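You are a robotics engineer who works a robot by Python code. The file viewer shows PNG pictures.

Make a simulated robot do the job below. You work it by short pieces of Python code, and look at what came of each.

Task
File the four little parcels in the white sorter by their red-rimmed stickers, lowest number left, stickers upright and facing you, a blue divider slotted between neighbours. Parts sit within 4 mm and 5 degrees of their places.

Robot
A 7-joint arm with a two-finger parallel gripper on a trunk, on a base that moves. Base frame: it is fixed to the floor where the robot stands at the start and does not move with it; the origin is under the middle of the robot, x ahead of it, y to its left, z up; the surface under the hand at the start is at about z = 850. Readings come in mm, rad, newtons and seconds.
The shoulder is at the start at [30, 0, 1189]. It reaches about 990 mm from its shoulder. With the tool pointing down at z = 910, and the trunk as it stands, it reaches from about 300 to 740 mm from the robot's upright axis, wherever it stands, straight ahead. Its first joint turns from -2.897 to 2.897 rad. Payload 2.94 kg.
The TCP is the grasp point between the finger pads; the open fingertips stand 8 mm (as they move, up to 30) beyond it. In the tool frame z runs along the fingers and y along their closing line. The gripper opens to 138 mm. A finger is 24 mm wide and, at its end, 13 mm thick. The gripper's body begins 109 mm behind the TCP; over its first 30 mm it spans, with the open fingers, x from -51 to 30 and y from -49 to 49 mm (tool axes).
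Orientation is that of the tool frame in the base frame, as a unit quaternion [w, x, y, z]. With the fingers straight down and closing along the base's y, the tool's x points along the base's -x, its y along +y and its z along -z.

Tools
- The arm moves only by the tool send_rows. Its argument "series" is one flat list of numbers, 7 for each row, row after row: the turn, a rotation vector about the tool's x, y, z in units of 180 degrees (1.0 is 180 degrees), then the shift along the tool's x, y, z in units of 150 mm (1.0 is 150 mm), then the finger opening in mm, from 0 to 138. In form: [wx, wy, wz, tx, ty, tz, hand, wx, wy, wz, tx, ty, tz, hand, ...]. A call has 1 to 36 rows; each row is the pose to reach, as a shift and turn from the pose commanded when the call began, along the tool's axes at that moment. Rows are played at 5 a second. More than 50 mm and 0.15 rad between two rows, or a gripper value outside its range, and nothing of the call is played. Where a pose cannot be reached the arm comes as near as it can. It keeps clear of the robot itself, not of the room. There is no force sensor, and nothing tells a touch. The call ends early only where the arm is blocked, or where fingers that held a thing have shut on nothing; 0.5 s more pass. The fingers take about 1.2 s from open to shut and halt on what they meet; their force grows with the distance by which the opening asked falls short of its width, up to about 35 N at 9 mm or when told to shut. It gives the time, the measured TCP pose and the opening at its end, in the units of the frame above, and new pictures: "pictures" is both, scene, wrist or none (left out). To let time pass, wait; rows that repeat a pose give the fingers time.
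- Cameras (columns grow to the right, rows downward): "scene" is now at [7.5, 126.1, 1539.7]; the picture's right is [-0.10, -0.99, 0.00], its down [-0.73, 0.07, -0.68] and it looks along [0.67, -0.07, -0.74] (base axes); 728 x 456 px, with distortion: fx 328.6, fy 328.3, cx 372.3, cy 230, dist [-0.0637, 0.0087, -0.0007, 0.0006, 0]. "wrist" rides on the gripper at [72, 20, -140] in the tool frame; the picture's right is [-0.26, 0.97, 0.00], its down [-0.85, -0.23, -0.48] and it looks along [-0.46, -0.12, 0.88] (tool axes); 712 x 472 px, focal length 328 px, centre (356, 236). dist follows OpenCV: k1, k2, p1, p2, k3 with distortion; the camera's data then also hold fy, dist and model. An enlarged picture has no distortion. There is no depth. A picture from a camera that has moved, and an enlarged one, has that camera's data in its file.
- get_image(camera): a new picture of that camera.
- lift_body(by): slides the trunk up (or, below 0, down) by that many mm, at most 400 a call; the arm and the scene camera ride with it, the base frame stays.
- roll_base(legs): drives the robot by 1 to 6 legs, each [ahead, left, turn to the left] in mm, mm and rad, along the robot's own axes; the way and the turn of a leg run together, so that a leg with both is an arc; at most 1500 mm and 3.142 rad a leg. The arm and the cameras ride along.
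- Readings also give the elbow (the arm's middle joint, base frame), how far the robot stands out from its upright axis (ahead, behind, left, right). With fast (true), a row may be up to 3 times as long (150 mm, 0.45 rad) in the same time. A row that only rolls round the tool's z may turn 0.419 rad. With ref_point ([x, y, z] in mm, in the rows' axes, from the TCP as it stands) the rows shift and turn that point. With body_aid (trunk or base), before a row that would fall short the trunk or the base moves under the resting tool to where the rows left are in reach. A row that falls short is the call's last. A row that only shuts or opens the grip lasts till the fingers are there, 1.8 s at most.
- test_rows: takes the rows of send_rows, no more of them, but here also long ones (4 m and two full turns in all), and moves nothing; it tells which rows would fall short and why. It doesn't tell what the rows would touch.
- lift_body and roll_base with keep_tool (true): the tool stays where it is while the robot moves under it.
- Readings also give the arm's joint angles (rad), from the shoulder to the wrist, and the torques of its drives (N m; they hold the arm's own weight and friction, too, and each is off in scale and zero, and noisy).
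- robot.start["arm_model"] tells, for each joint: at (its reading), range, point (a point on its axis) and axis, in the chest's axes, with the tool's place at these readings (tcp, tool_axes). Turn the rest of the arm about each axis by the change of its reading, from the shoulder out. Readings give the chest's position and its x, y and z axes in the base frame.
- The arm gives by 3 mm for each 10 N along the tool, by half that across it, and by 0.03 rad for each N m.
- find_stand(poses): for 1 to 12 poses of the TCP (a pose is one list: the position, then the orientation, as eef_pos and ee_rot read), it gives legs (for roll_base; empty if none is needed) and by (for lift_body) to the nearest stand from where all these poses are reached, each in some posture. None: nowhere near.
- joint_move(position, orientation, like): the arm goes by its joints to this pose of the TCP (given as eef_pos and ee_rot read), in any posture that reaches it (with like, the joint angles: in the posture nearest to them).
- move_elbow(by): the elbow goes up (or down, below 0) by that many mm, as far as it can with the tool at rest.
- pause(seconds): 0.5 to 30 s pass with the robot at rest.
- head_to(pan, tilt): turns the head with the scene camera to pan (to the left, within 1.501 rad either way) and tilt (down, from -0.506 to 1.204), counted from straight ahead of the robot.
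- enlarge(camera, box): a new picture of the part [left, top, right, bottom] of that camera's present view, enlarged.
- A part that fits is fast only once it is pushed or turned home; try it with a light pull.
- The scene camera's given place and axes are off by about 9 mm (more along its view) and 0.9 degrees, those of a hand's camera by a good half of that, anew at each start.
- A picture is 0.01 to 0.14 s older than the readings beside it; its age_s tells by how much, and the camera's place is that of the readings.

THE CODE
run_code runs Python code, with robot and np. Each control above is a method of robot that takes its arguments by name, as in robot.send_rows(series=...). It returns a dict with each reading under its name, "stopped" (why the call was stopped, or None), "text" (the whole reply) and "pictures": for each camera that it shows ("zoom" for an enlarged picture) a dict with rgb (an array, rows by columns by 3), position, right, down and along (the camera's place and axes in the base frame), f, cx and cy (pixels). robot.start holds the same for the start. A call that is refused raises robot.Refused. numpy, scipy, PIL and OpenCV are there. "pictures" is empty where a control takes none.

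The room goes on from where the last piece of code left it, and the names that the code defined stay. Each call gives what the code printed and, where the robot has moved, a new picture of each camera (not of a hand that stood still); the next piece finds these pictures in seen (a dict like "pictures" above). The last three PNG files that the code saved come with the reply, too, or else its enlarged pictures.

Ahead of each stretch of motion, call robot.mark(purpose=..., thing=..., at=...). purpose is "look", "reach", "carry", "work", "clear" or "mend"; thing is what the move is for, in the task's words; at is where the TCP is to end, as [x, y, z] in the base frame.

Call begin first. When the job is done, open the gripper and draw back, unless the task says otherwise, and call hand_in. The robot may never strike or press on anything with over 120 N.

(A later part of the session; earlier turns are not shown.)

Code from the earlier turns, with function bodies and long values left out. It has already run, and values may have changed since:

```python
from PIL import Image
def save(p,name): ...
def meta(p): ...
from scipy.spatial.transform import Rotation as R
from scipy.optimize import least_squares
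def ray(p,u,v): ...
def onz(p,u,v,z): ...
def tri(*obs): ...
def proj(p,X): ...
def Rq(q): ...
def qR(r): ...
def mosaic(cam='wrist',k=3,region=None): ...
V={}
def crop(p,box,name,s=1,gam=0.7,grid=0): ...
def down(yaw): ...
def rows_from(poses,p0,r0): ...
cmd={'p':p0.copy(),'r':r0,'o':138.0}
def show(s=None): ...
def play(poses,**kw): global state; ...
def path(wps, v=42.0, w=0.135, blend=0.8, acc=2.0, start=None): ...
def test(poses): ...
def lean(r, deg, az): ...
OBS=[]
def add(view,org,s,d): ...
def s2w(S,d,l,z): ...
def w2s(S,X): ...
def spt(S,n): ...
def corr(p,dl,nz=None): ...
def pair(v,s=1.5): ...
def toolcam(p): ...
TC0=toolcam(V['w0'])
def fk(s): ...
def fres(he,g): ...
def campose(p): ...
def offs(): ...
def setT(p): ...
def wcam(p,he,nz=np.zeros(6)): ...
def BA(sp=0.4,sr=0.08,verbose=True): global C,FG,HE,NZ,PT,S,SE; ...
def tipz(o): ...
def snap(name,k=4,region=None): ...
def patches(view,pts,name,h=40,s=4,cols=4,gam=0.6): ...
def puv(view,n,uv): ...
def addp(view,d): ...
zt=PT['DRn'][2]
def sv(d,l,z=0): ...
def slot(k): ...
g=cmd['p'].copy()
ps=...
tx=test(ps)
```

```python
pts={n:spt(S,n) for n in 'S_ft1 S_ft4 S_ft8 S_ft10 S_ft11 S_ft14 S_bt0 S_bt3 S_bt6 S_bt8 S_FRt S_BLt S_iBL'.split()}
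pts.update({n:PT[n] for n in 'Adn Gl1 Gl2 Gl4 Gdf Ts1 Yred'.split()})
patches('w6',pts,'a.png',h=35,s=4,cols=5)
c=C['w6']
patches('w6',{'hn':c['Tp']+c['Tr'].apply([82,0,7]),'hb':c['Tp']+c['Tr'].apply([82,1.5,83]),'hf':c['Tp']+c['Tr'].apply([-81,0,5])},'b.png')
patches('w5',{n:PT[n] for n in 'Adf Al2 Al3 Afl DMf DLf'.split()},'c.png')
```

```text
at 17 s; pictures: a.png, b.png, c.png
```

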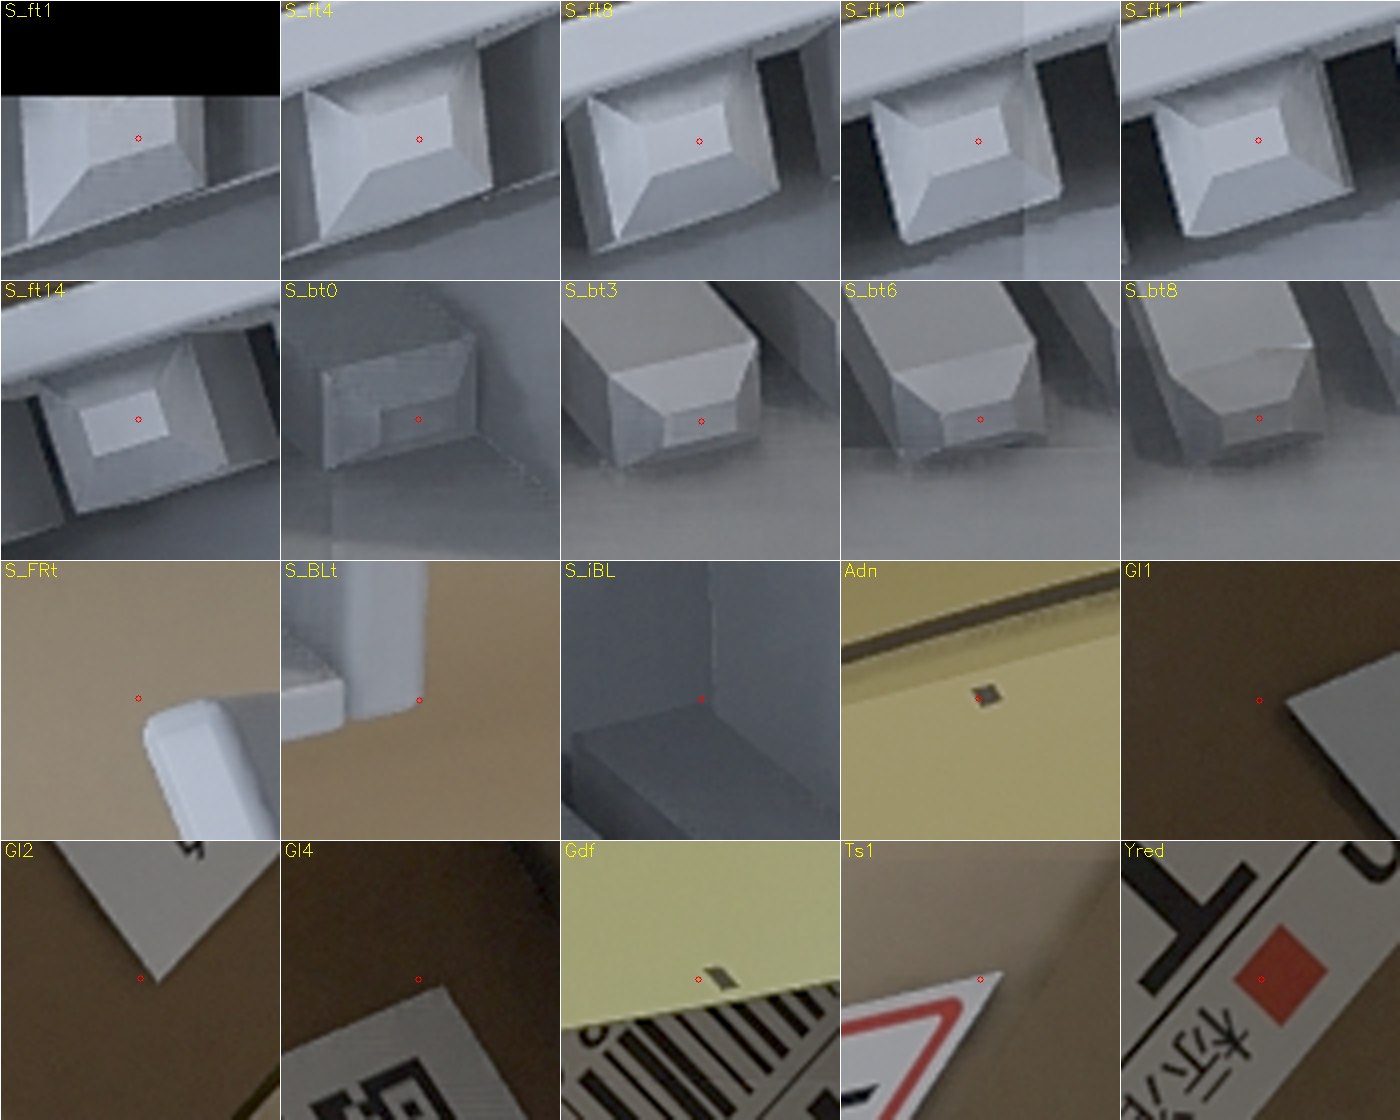

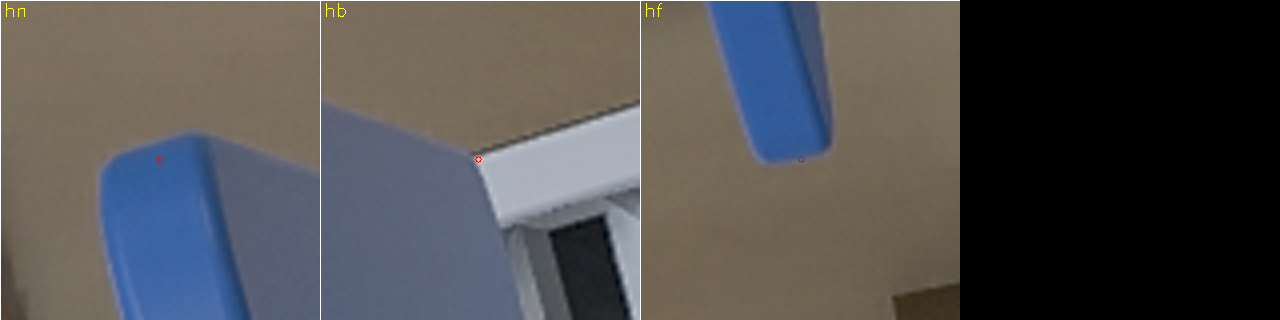

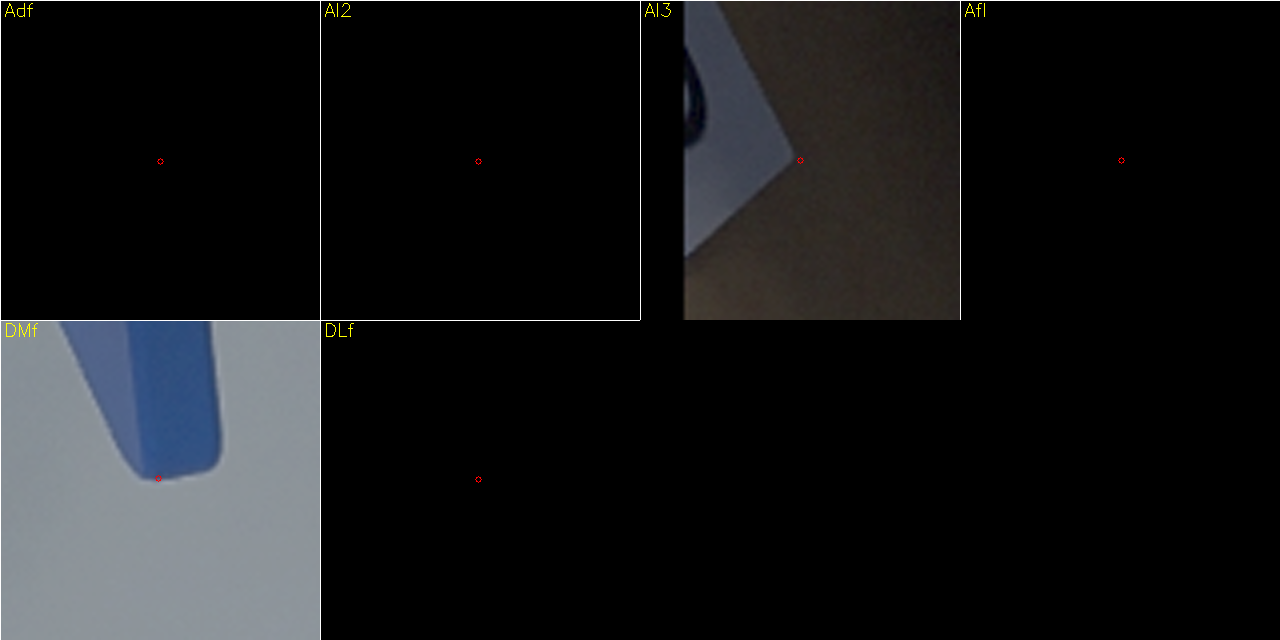

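```python
addp('w6',dict(S_ft1=(132,131),S_ft4=(410,129),S_ft8=(690,140),S_ft10=(966,142),S_ft11=(1244,143),S_ft14=(123,423),S_bt0=(417,421),S_bt3=(701,425),S_bt6=(977,423),S_bt8=(1257,424),S_FRt=(141,722),S_BLt=(424,706),S_iBL=(712,703),Adn=(987,695),Gl1=(1286,703),Gl2=(158,982),Gl4=(444,986),Gdf=(721,978),Ts1=(1004,971),Yred=(1281,975)))
OBS[:]=[o for o in OBS if o[1] not in ('S_FRt','S_BLt','S_BRt','S_FLt') or True]
BA(verbose=False)
c=C['w6'];TC=corr(TC0,HE)
print('TCP',w2s(S,c['Tp']),np.degrees((c['Tr']*down(S['yaw']+180).inv()).as_rotvec()),'cmd',w2s(S,cmd['p']))
hn=onz(TC,*puv('w6','hn',(152,143)),7.5);hf=onz(TC,*puv('w6','hf',(795,162)),5);hb=onz(TC,*puv('w6','hb',(470,153)),84)
print(hn,hf,hb)
for h in (hn,hf,hb): print(w2s(S,c['Tp']+c['Tr'].apply(h)))
for z in (28,31,33): print('front wall',z,w2s(S,onz(c,*puv('w6','hb',(560,130)),S['z0']+z)),w2s(S,onz(c,*puv('w6','hb',(560,207)),S['z0']+z)))
print('back wall inner',w2s(S,onz(c,*puv('w6','S_BLt',(340,678)),S['z0']+S['H'])),w2s(S,onz(c,*puv('w6','S_BLt',(340,727)),S['z0']+S['H'])))
print('rib',[w2s(S,onz(c,*puv('w6','S_ft10',uv),S['z0']+S['zf']-3)) for uv in [(872,100),(905,243),(1062,193),(1030,55)]])
```

```text
rms 0.8299783296068725 HE [-4.26  0.22  0.63 -0.11  0.34 -0.12] +- [0.17 0.27 0.67 0.06 0.05 0.03] SE [ 7.98 -6.39  6.9   0.52  1.05  0.88] cam in tool [  72.13   17.56 -139.44] FG [12.07 -0.02 31.77 13.11 12.43 35.54  8.23 19.78 25.78 29.72  0.16  0.06 -0.22 -0.    1.65  1.55  1.51  1.44 -0.03 -0.2 ]
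{'w0': array([ 0.24, -0.24,  0.38,  0.02,  0.1 , -0.08]), 'w1': array([-0.18,  0.22, -0.89, -0.06, -0.1 ,  0.16]), 'w3': array([ 0.12, -0.02,  0.14, -0.01,  0.  ,  0.04]), 'w4': array([-0.02, -0.15,  0.1 ,  0.02, -0.02,  0.  ]), 'w6': array([-0.19,  0.22,  0.01, -0.14, -0.03, -0.09])}
{'x': (360.07, 0.34), 'y': (233.85, 0.27), 'yaw': (21.82, 0.05), 'z0': (859.69, 1.13), 'W': (202.13, 0.56), 'D': (165.0, 0.55), 't': (3.21, 0.23), 'H': (74.92, 0.84), 'fl': (3.48, 0.81), 'pitch': (11.93, 0.02), 'zb': (61.49, 0.89), 'zf': (27.45, 0.9), 'e': (3.04, 0.26), 'rd': (4.44, 0.33)}
[('w0', 'S_BRt', array([-4.1 , -1.13]))]
TCP [ -0.43 -41.97 171.92] [-0.13  0.09 -0.14] cmd [ -1.16 -41.33 171.83]
[82.39 -0.09  7.5 ] [-81.06  -0.25   5.  ] [82.27  1.17 84.  ]
[-82.84 -41.87 164.61]
[ 80.62 -42.43 166.73]
[-82.89 -40.71  88.1 ]
front wall 28 [-85.57 -40.86  28.  ] [-82.58 -41.79  28.  ]
front wall 31 [-85.43 -40.68  31.  ] [-82.47 -41.6   31.  ]
front wall 33 [-85.34 -40.57  33.  ] [-82.4  -41.48  33.  ]
back wall inner [ 83.17 100.21  74.92] [ 86.05 100.26  74.92]
rib [array([-82.46, -27.86,  24.45]), array([-76.37, -27.94,  24.45]), array([-76.44, -20.16,  24.45]), array([-82.3 , -20.17,  24.45])]
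at 17 s; pictures: none, as the robot has not moved
```

```python
g=cmd['p'].copy();r=R.from_euler('z',0.2,degrees=True)*cmd['r']
play(path([(g+sv(0,0.3,-18),r,None,10),(g+sv(1.0,0.3,-36),r,None,10),(g+sv(1.1,0.3,-49),r,None,10)],acc=1))
snap('w7',4,(178,0,712,354));crop(V['w7'],(712,0,2848,1416),'a.png',0.65)
pts={n:spt(S,n) for n in 'S_ft4 S_ft8 S_ft10 S_ft11 S_ft14 S_ft15 S_bt0 S_bt3 S_bt6'.split()}
c=C['w7'];pts.update({'hn':c['Tp']+c['Tr'].apply(hn),'hb':c['Tp']+c['Tr'].apply(hb),'hf':c['Tp']+c['Tr'].apply(hf)})
patches('w7',pts,'b.png')
```

```text
t 18.6 stop None pos [375.4, 196.6, 982.8] yaw -158.21 tilt(deg x,y) [-0.13  0.09] open 2.7 
  cmd [375.27 195.74 982.51] joints [0.045, 0.442, 0.653, 2.131, -0.415, 0.698, 0.504] elbow [207.2, 12.3, 1502.2] 
  torq [0.53, -8.03, 1.86, -4.99, -0.23, 0.07, 0.19] base [0.3, -1.4, -0.004] chest [-0.5, -0.1, 1188.6]
w7 T-cmd [ 0.3   0.95 -0.09] [ 0.03  0.18 -0.16] T in sorter [  0.58 -40.26 122.74]
at 19 s; pictures: scene, wrist, a.png, b.png
```

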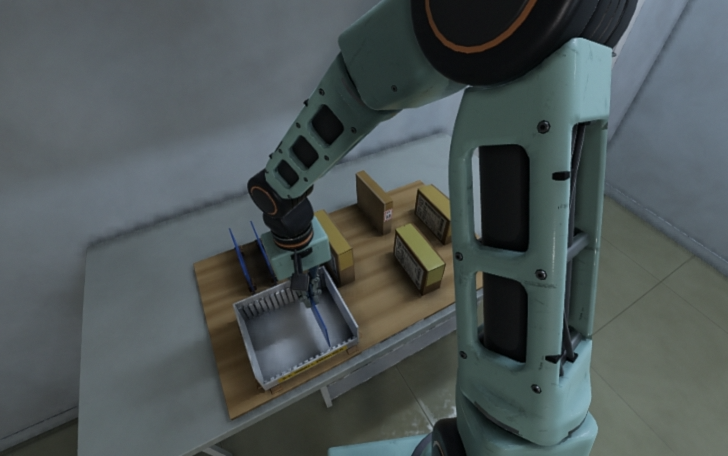

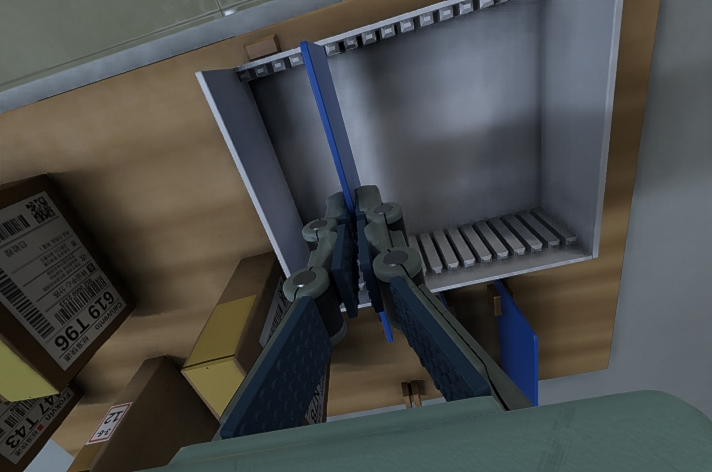

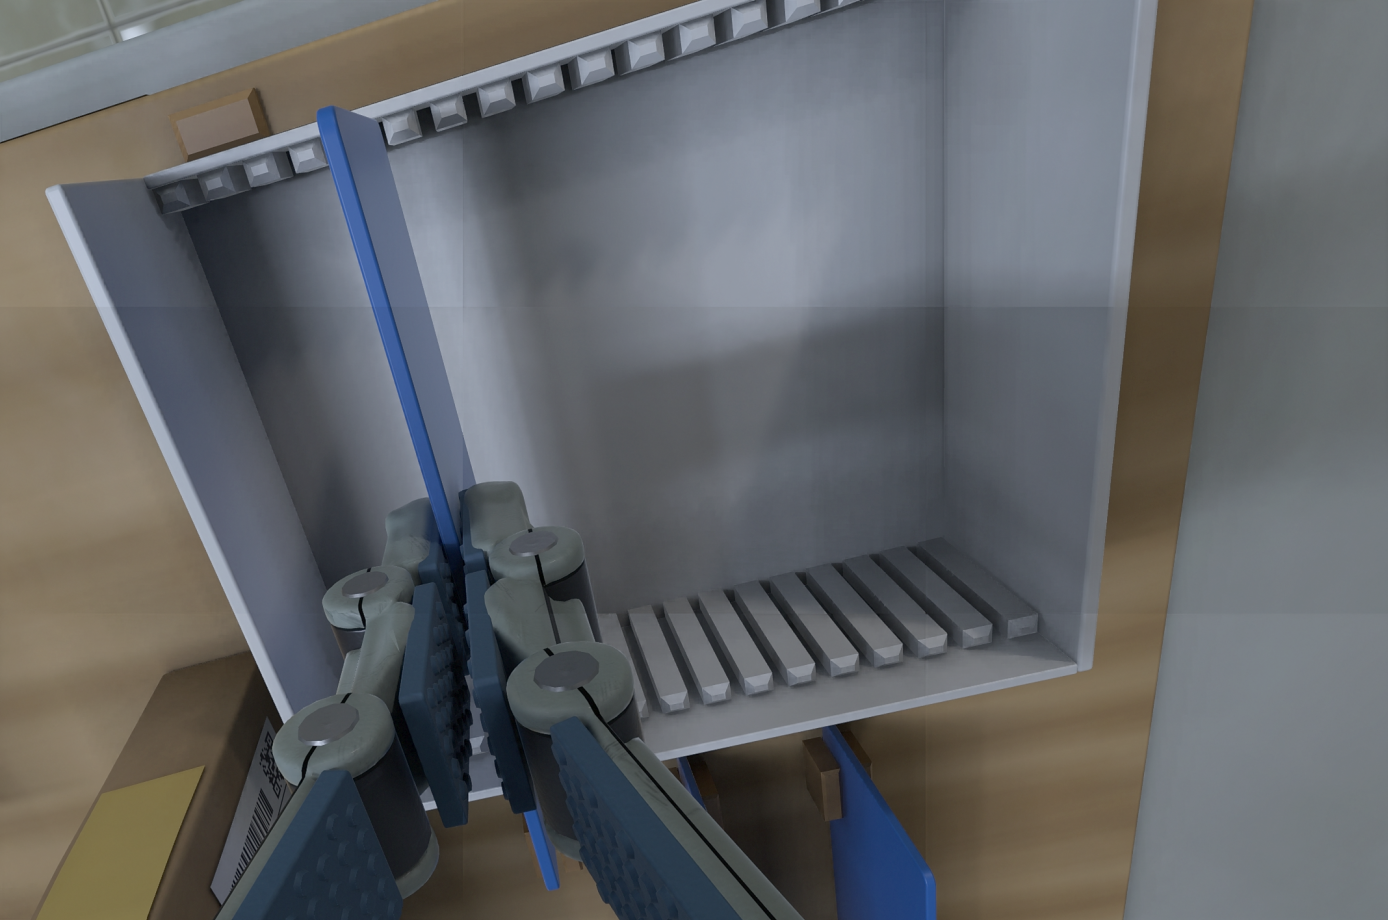

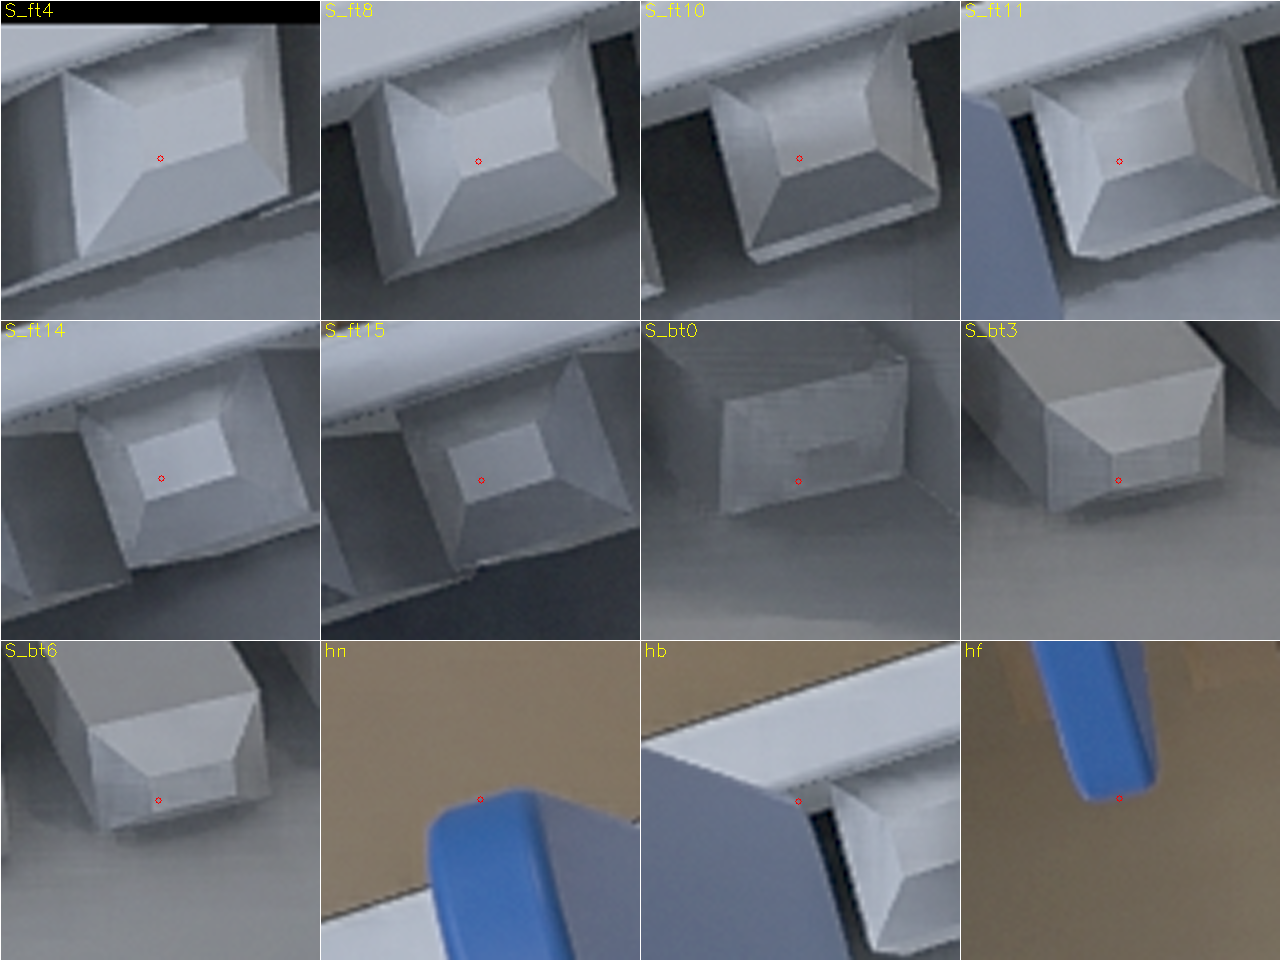

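```python
addp('w7',dict(S_ft4=(192,125),S_ft8=(504,133),S_ft10=(823,135),S_ft11=(1144,137),S_ft14=(182,460),S_ft15=(502,462),S_bt0=(838,461),S_bt3=(1156,463),S_bt6=(193,786)))
BA(verbose=False)
c=C['w7'];TC=corr(TC0,HE)
T=w2s(S,c['Tp']);print('TCP',T,np.degrees((c['Tr']*down(S['yaw']+180).inv()).as_rotvec()),'cmd',w2s(S,cmd['p']))
for h in (hn,hf,hb): print(w2s(S,c['Tp']+c['Tr'].apply(h)))
g=cmd['p'].copy()
play(path([(g+sv(0,-0.1,-34),None,None,9)],acc=1))
snap('w8',4,(178,0,712,354));crop(V['w8'],(712,0,2848,1416),'a.png',0.65)
pts={n:spt(S,n) for n in 'S_ft6 S_ft8 S_ft10 S_ft11 S_ft14 S_ft15 S_bt0 S_bt3 S_bt6'.split()}
c=C['w8'];pts.update({'hn':c['Tp']+c['Tr'].apply(hn),'hb':c['Tp']+c['Tr'].apply(hb),'hf':c['Tp']+c['Tr'].apply(hf)})
patches('w8',pts,'b.png')
```

```text
rms 0.8175959534151466 HE [-4.19  0.23  0.53 -0.1   0.32 -0.12] +- [0.16 0.27 0.68 0.06 0.05 0.03] SE [ 8.05 -6.48  6.3   0.5   1.04  0.88] cam in tool [  72.16   17.63 -139.54] FG [12.08  0.01 31.79 13.11 12.48 35.54  8.23 19.79 25.8  29.75  0.18  0.07 -0.23 -0.03  1.65  1.55  1.51  1.43 -0.03 -0.2 ]
{'w0': array([ 0.07, -0.08,  0.5 ,  0.04,  0.11, -0.06]), 'w1': array([-0.26,  0.33, -0.84, -0.06, -0.1 ,  0.17]), 'w3': array([ 0.1 ,  0.  ,  0.1 , -0.02,  0.01,  0.04]), 'w4': array([-0.09,  0.03,  0.08,  0.04, -0.01,  0.01]), 'w6': array([-0.4 ,  0.37,  0.08, -0.12, -0.02, -0.07]), 'w7': array([ 0.65, -0.8 , -0.11, -0.03, -0.02, -0.1 ])}
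{'x': (359.77, 0.33), 'y': (234.03, 0.25), 'yaw': (21.83, 0.05), 'z0': (859.75, 1.11), 'W': (202.24, 0.55), 'D': (165.1, 0.55), 't': (3.22, 0.23), 'H': (74.95, 0.84), 'fl': (3.49, 0.81), 'pitch': (11.93, 0.02), 'zb': (61.58, 0.88), 'zf': (27.48, 0.9), 'e': (3.06, 0.26), 'rd': (4.44, 0.33)}
[('w0', 'S_BRt', array([-4.05, -1.13]))]
TCP [  1.09 -41.52 122.56] [ 0.    0.16 -0.11] cmd [  0.15 -41.3  122.77]
[-81.32 -41.45 115.27]
[ 82.14 -41.92 117.35]
[-81.39 -40.09  38.77]
t 19.9 stop None pos [376.1, 195.8, 951.4] yaw -158.21 tilt(deg x,y) [0.11 0.02] open 2.7 
  cmd [375.3  195.65 948.51] joints [-0.012, 0.508, 0.586, 2.149, -0.485, 0.616, 0.565] elbow [234.0, 22.2, 1488.8] 
  torq [0.21, -7.47, 1.5, -3.71, -0.25, -0.22, 0.31] base [0.3, -1.4, -0.004] chest [-1.2, -0.8, 1189.5]
w8 T-cmd [ 0.33 -0.26  2.56] [ 0.02 -0.06 -0.19] T in sorter [  0.36 -41.77  91.32]
at 20 s; pictures: scene, wrist, a.png, b.png
```

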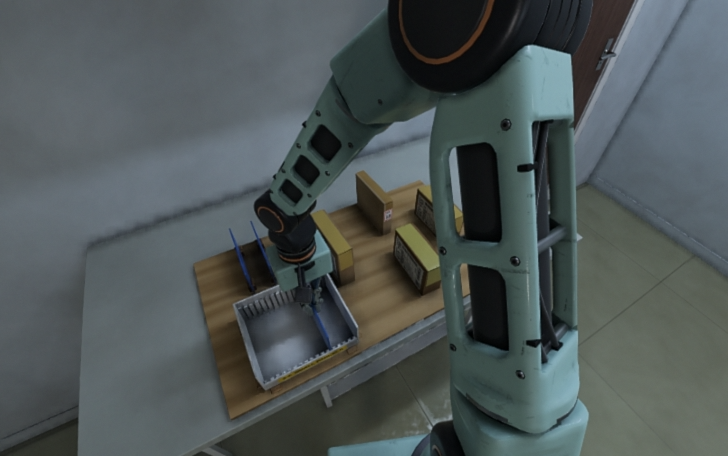

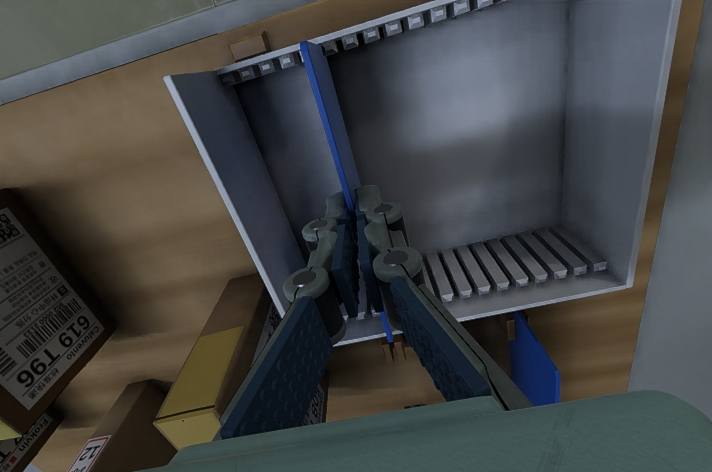

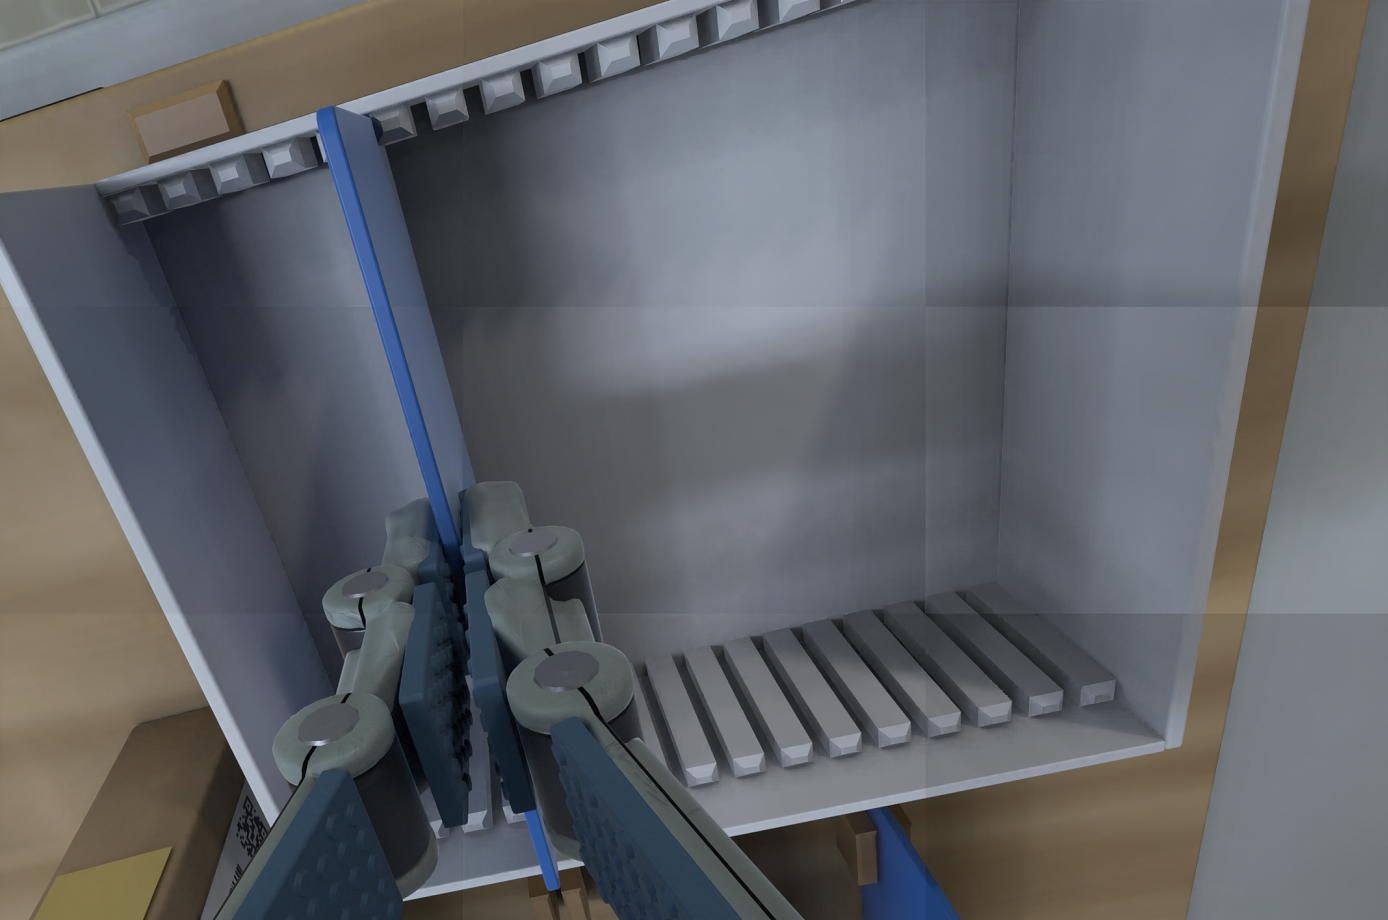

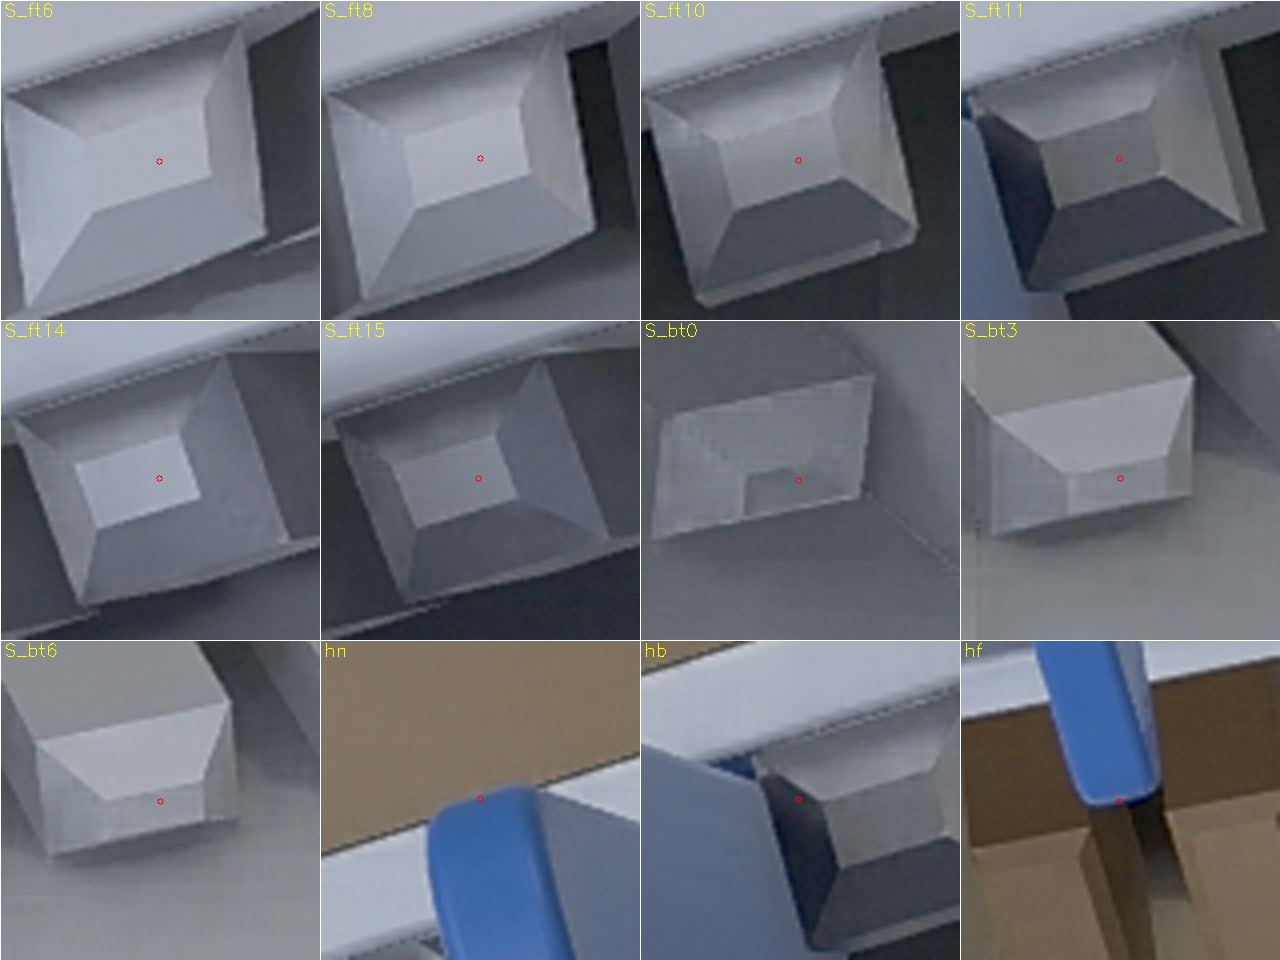

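```python
addp('w8',dict(S_ft6=(147,157),S_ft8=(466,157),S_ft10=(782,159),S_ft11=(1102,159),S_ft14=(138,481),S_ft15=(455,481),S_bt0=(795,486),S_bt3=(1117,486),S_bt6=(156,810)))
ims=[]
for v in ('w0','w6','w7','w8','s0'):
    patches(v,{'q':spt(S,'S_iBL')},'t.jpg',h=35,cols=1,gam=.5);im=np.array(Image.open('t.jpg')).astype(float);m=np.median(im);ims.append(np.clip((im-m)*3+128,0,255).astype(np.uint8))
Image.fromarray(np.hstack(ims)).save('a.png')
ims=[]
for v in ('w0','w6','w7','w8','s0'):
    patches(v,{'q2':s2w(S,S['D']/2-6,slot(4),S['fl'])},'t.jpg',h=35,cols=1,gam=.5);im=np.array(Image.open('t.jpg')).astype(float);m=np.median(im);ims.append(np.clip((im-m)*2+128,0,255).astype(np.uint8))
Image.fromarray(np.hstack(ims)).save('b.png')
V['s8']=mosaic('scene',6,(270,290,390,366));crop(V['s8'],(1800,1780,2250,2190),'c.png',2);
```

```text
at 20 s; pictures: a.png, b.png, c.png
```

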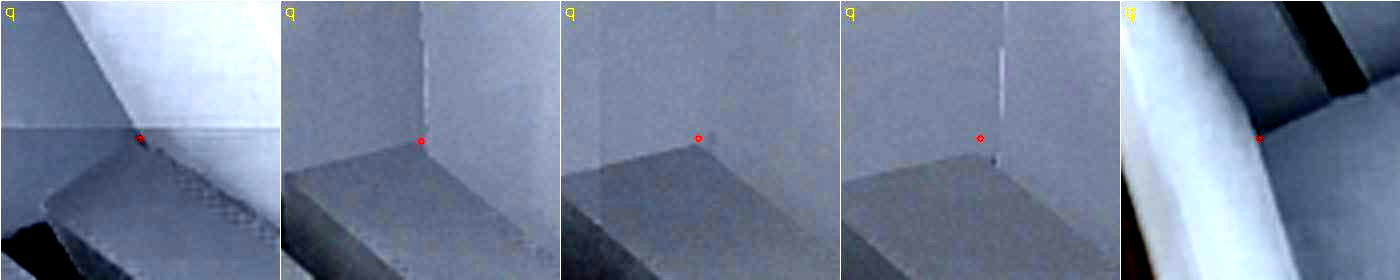

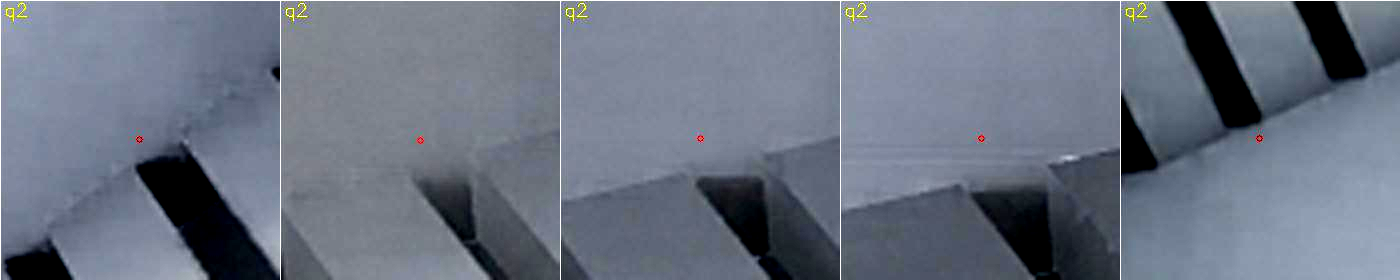

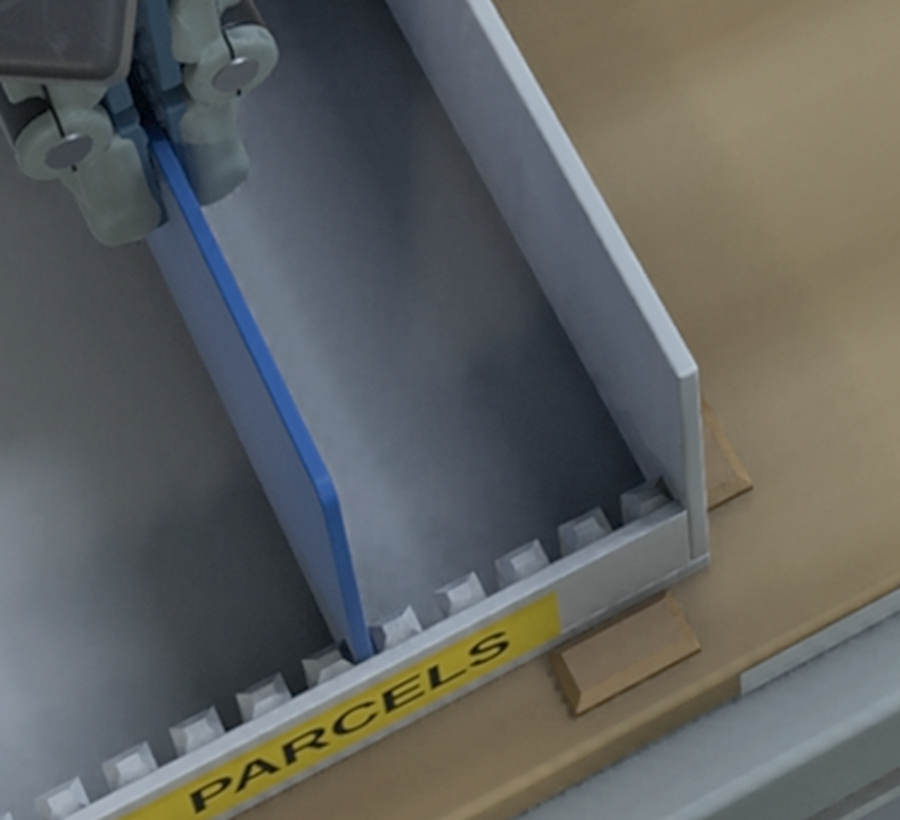

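```python
print(w2s(S,tri(*[(C[v],)+puv(v,'q2',uv) for v,uv in dict(w0=(160,152),w6=(160,162),w7=(166,164),s0=(123,127)).items()])[0]))
RS=down(S['yaw']+180.1)
def L(x): return [float(a) for a in x]
g=cmd['p'].copy()
robot.mark(purpose='clear',thing='blue divider in slot 12',at=L(g+[0,0,40]))
play([(g+[0,0,1.5],cmd['r'],22)]+path([(g+sv(3,0,40),None,24,22)],acc=1,start=(g+[0,0,1.5],cmd['r'],22)))
gp=s2w(S,225.2,5.0,85.8)
robot.mark(purpose='reach',thing='blue divider (middle one)',at=L(gp))
ps=path([(s2w(S,30,-36,145),RS,26),(s2w(S,200,5,145),RS,26),(s2w(S,225.2,5,122),RS,26,28),(gp,RS,20,20)],acc=1.5)
play(ps+[(gp,RS,0)])
```

```text
[77.99 54.62  4.52]
t 21.1 stop None pos [379.0, 198.1, 987.1] yaw -158.21 tilt(deg x,y) [ 0.13 -0.09] open 23.4 
  cmd [378.09 196.76 988.51] joints [0.042, 0.428, 0.649, 2.122, -0.4, 0.707, 0.49] elbow [205.3, 15.2, 1504.3] 
  torq [0.71, -7.85, 2.02, -5.61, -0.12, 0.18, 0.14] base [0.3, -1.4, -0.004] chest [0.7, 0.9, 1188.8]
t 24.2 stop None pos [568.6, 322.9, 945.3] yaw -158.21 tilt(deg x,y) [0. 0.] open 2.6 
  cmd [566.96 322.41 945.55] joints [-0.258, 1.009, 0.536, 1.178, -0.513, 1.084, 0.442] elbow [335.1, 100.0, 1354.7] 
  torq [0.5, -14.58, 3.7, -6.61, -0.21, 0.14, 0.17] base [0.3, -1.4, -0.004] chest [0.7, 0.9, 1188.3]
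at 24 s; pictures: scene, wrist
```

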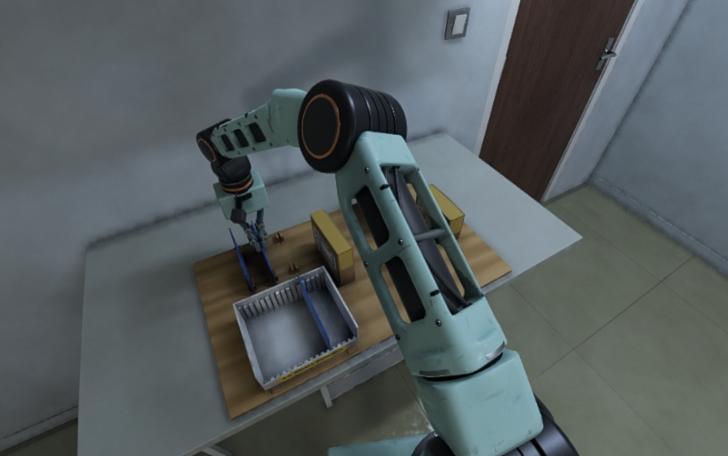

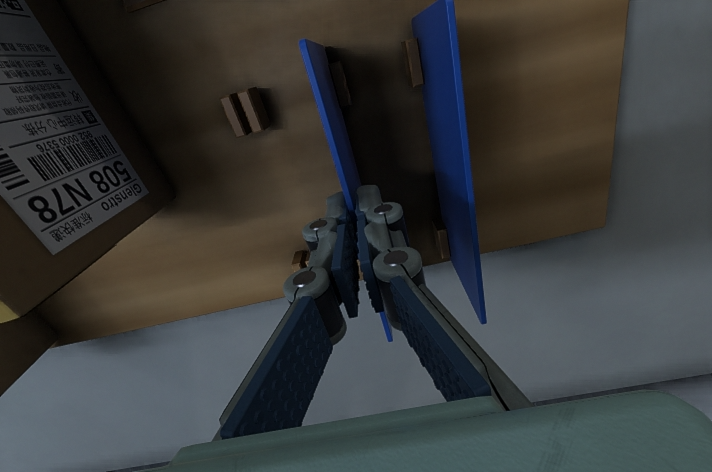

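```python
def carry_div(k):
    robot.mark(purpose='carry',thing='blue divider into slot %d of the sorter'%k,at=L(s2w(S,0,slot(k),90)))
    g=cmd['p'].copy()
    ps=path([(g+[0,0,35],None,None,20),(g+sv(0,0,70),None,None,32),(g+sv(-30,-1,102),None,None,36),(s2w(S,25,slot(k),186),None,None,40),(s2w(S,-1,slot(k)+0.3,172),None,None,25)])
    play(ps)
def ribcheck(v,names):
    pts={n:spt(S,n) for n in names.split()}
    c=C[v];pts.update({'hn':c['Tp']+c['Tr'].apply(hn),'hb':c['Tp']+c['Tr'].apply(hb),'hf':c['Tp']+c['Tr'].apply(hf)})
    patches(v,pts,'b.png')
carry_div(9)
snap('w9',4,(178,0,712,354));crop(V['w9'],(712,0,2848,1416),'a.png',0.5)
ribcheck('w9','S_ft1 S_ft4 S_ft7 S_ft8 S_ft14 S_bt0 S_bt2 S_bt4 S_bt5')
```

```text
t 27.1 stop None pos [361.9, 228.6, 1032.6] yaw -158.32 tilt(deg x,y) [-0.09 -0.13] open 2.6 
  cmd [ 360.95  228.39 1031.75] joints [0.028, 0.351, 0.731, 2.079, -0.321, 0.826, 0.513] elbow [179.8, 19.9, 1517.6] 
  torq [0.53, -6.64, 1.74, -5.98, -0.16, 0.1, 0.13] base [0.3, -1.4, -0.004] chest [0.7, 0.9, 1188.6]
w9 T-cmd [1.33 0.03 0.42] [-0.19  0.07 -0.16] T in sorter [  0.25  -6.13 172.42]
at 27 s; pictures: scene, wrist, a.png, b.png
```

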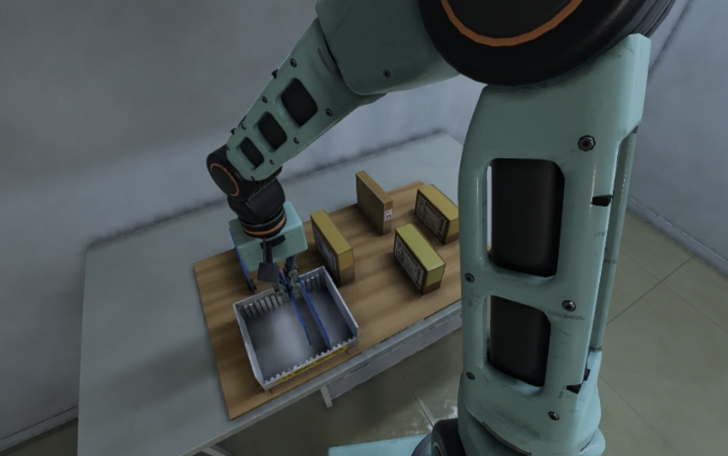

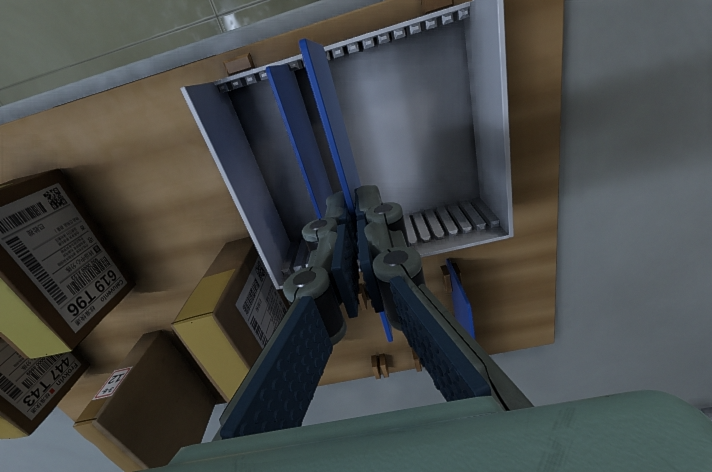

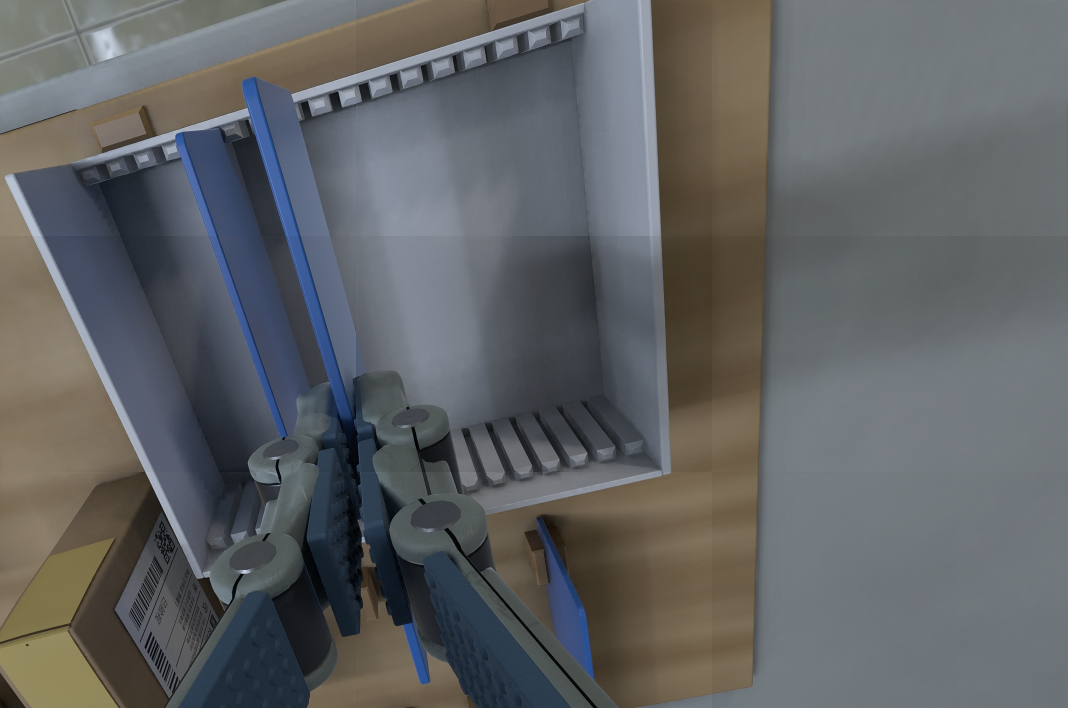

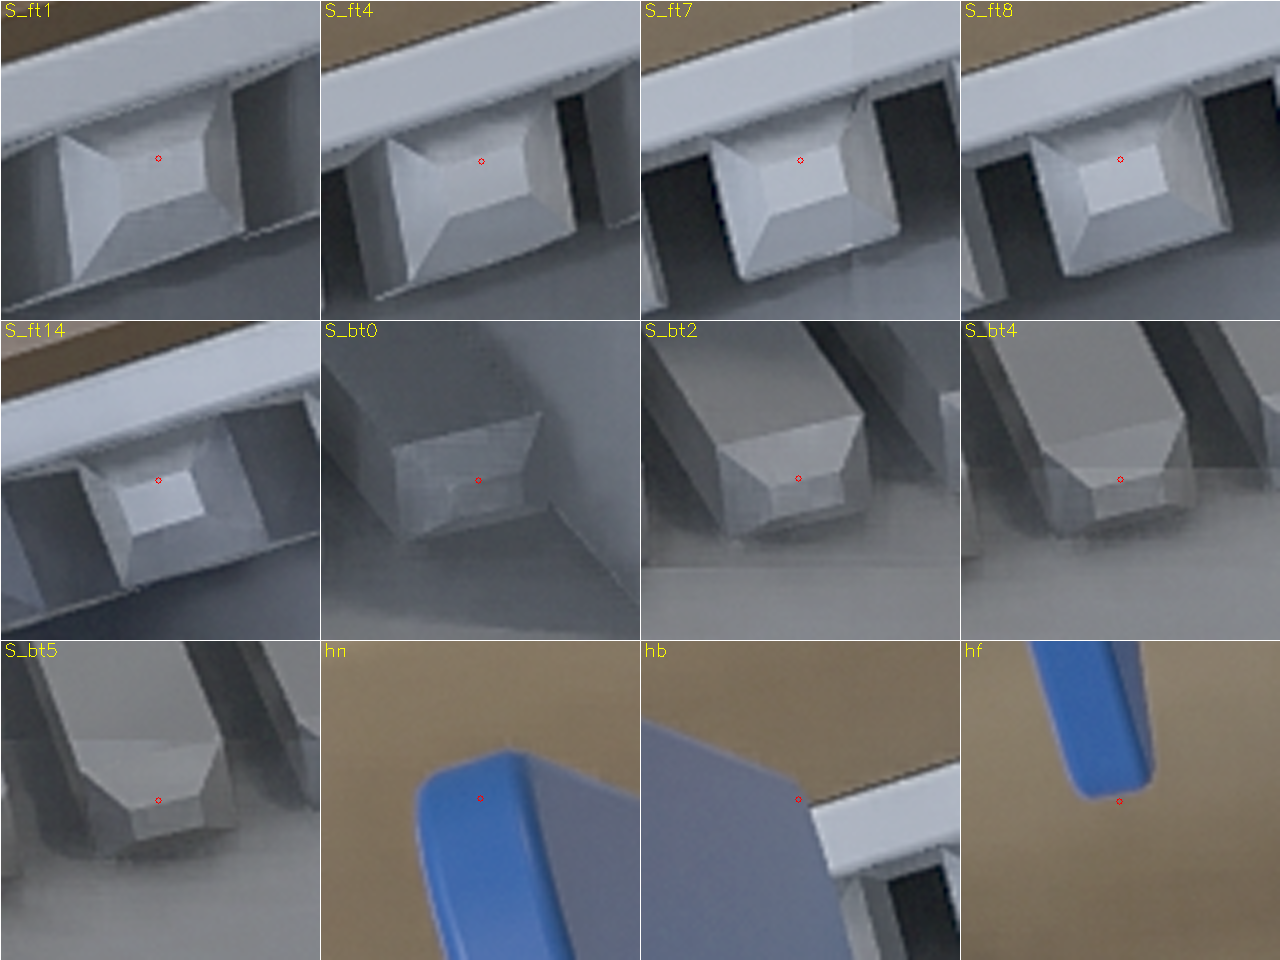

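```python
def pnp(v,d,rec=True):
    X=np.array([spt(S,n) if n.startswith('S_') else PT[n] for n in d]);U=np.array([puv(v,n,uv) for n,uv in d.items()])
    if rec: addp(v,d)
    sol=least_squares(lambda x:np.r_[(proj(wcam(V[v],HE,x),X)-U).ravel()/1.0,x/[.8,.8,.8,.1,.1,.1]],np.zeros(6))
    c=C[v]=wcam(V[v],HE,sol.x);T=w2s(S,c['Tp'])
    print('nz',sol.x,'rms',np.sqrt(np.mean(sol.fun**2)),'TCP',T,'rot',R.from_euler('z',-S['yaw'],degrees=True).apply(np.degrees((c['Tr']*down(S['yaw']+180).inv()).as_rotvec())),'cmd',w2s(S,cmd['p']));return c,T
c,T=pnp('w9',dict(S_ft1=(162,178),S_ft4=(485,180),S_ft7=(804,180),S_ft8=(1123,179),S_ft14=(162,502),S_bt0=(486,496),S_bt2=(807,496),S_bt4=(1128,497),S_bt5=(167,818)))
hn=onz(TC,*puv('w9','hn',(470,762)),7);hf=onz(TC,*puv('w9','hf',(1116,795)),4.5);hb=onz(TC,*puv('w9','hb',(797,783)),83.5)
E=[w2s(S,c['Tp']+c['Tr'].apply(h)) for h in (hn,hf,hb)];print(hn,hf,hb,E)
dd=-81.7-E[2][0];dl=slot(9)-(E[0][1]+E[1][1])/2;dy=-np.degrees((E[1][1]-E[0][1])/163);print(dd,dl,dy)
g=cmd['p'].copy();r=R.from_euler('z',dy*0.7,degrees=True)*cmd['r']
play(path([(g+sv(dd-1.6,dl,-18),r,None,10),(g+sv(dd-.3,dl,-36),r,None,10),(g+sv(dd-.2,dl,-49.5),r,None,10)],acc=1))
snap('w10',4,(178,0,712,354))
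ribcheck('w10','S_ft1 S_ft4 S_ft7 S_ft8 S_ft14 S_bt0 S_bt2 S_bt4 S_bt5')
```

```text
nz [-0.7  -0.38 -0.61 -0.    0.04 -0.06] rms 0.3264589128081524 TCP [ -0.54  -6.22 171.81] rot [-0.14  0.17 -0.12] cmd [ -1.    -5.67 172.  ]
[83.11 -0.02  7.  ] [-80.18  -0.23   4.5 ] [82.74  1.32 83.5 ] [array([-83.67,  -6.08, 165.06]), array([ 79.63,  -6.64, 167.07]), array([-83.53,  -4.93,  88.56])]
1.830080628404815 0.39165510968042394 0.19919819473601205
t 28.8 stop None pos [363.7, 229.8, 982.5] yaw -157.85 tilt(deg x,y) [-0.09 -0.13] open 2.6 
  cmd [362.31 229.36 982.25] joints [-0.047, 0.454, 0.654, 2.108, -0.424, 0.71, 0.593] elbow [213.3, 33.0, 1500.9] 
  torq [0.38, -7.52, 2.29, -5.48, -0.23, 0.05, 0.17] base [0.3, -1.4, -0.004] chest [0.6, 0.9, 1188.6]
w10 T-cmd [1.34 0.53 0.97] [-0.13  0.06  0.12] T in sorter [  2.07  -5.28 123.47]
at 29 s; pictures: scene, wrist, b.png
```

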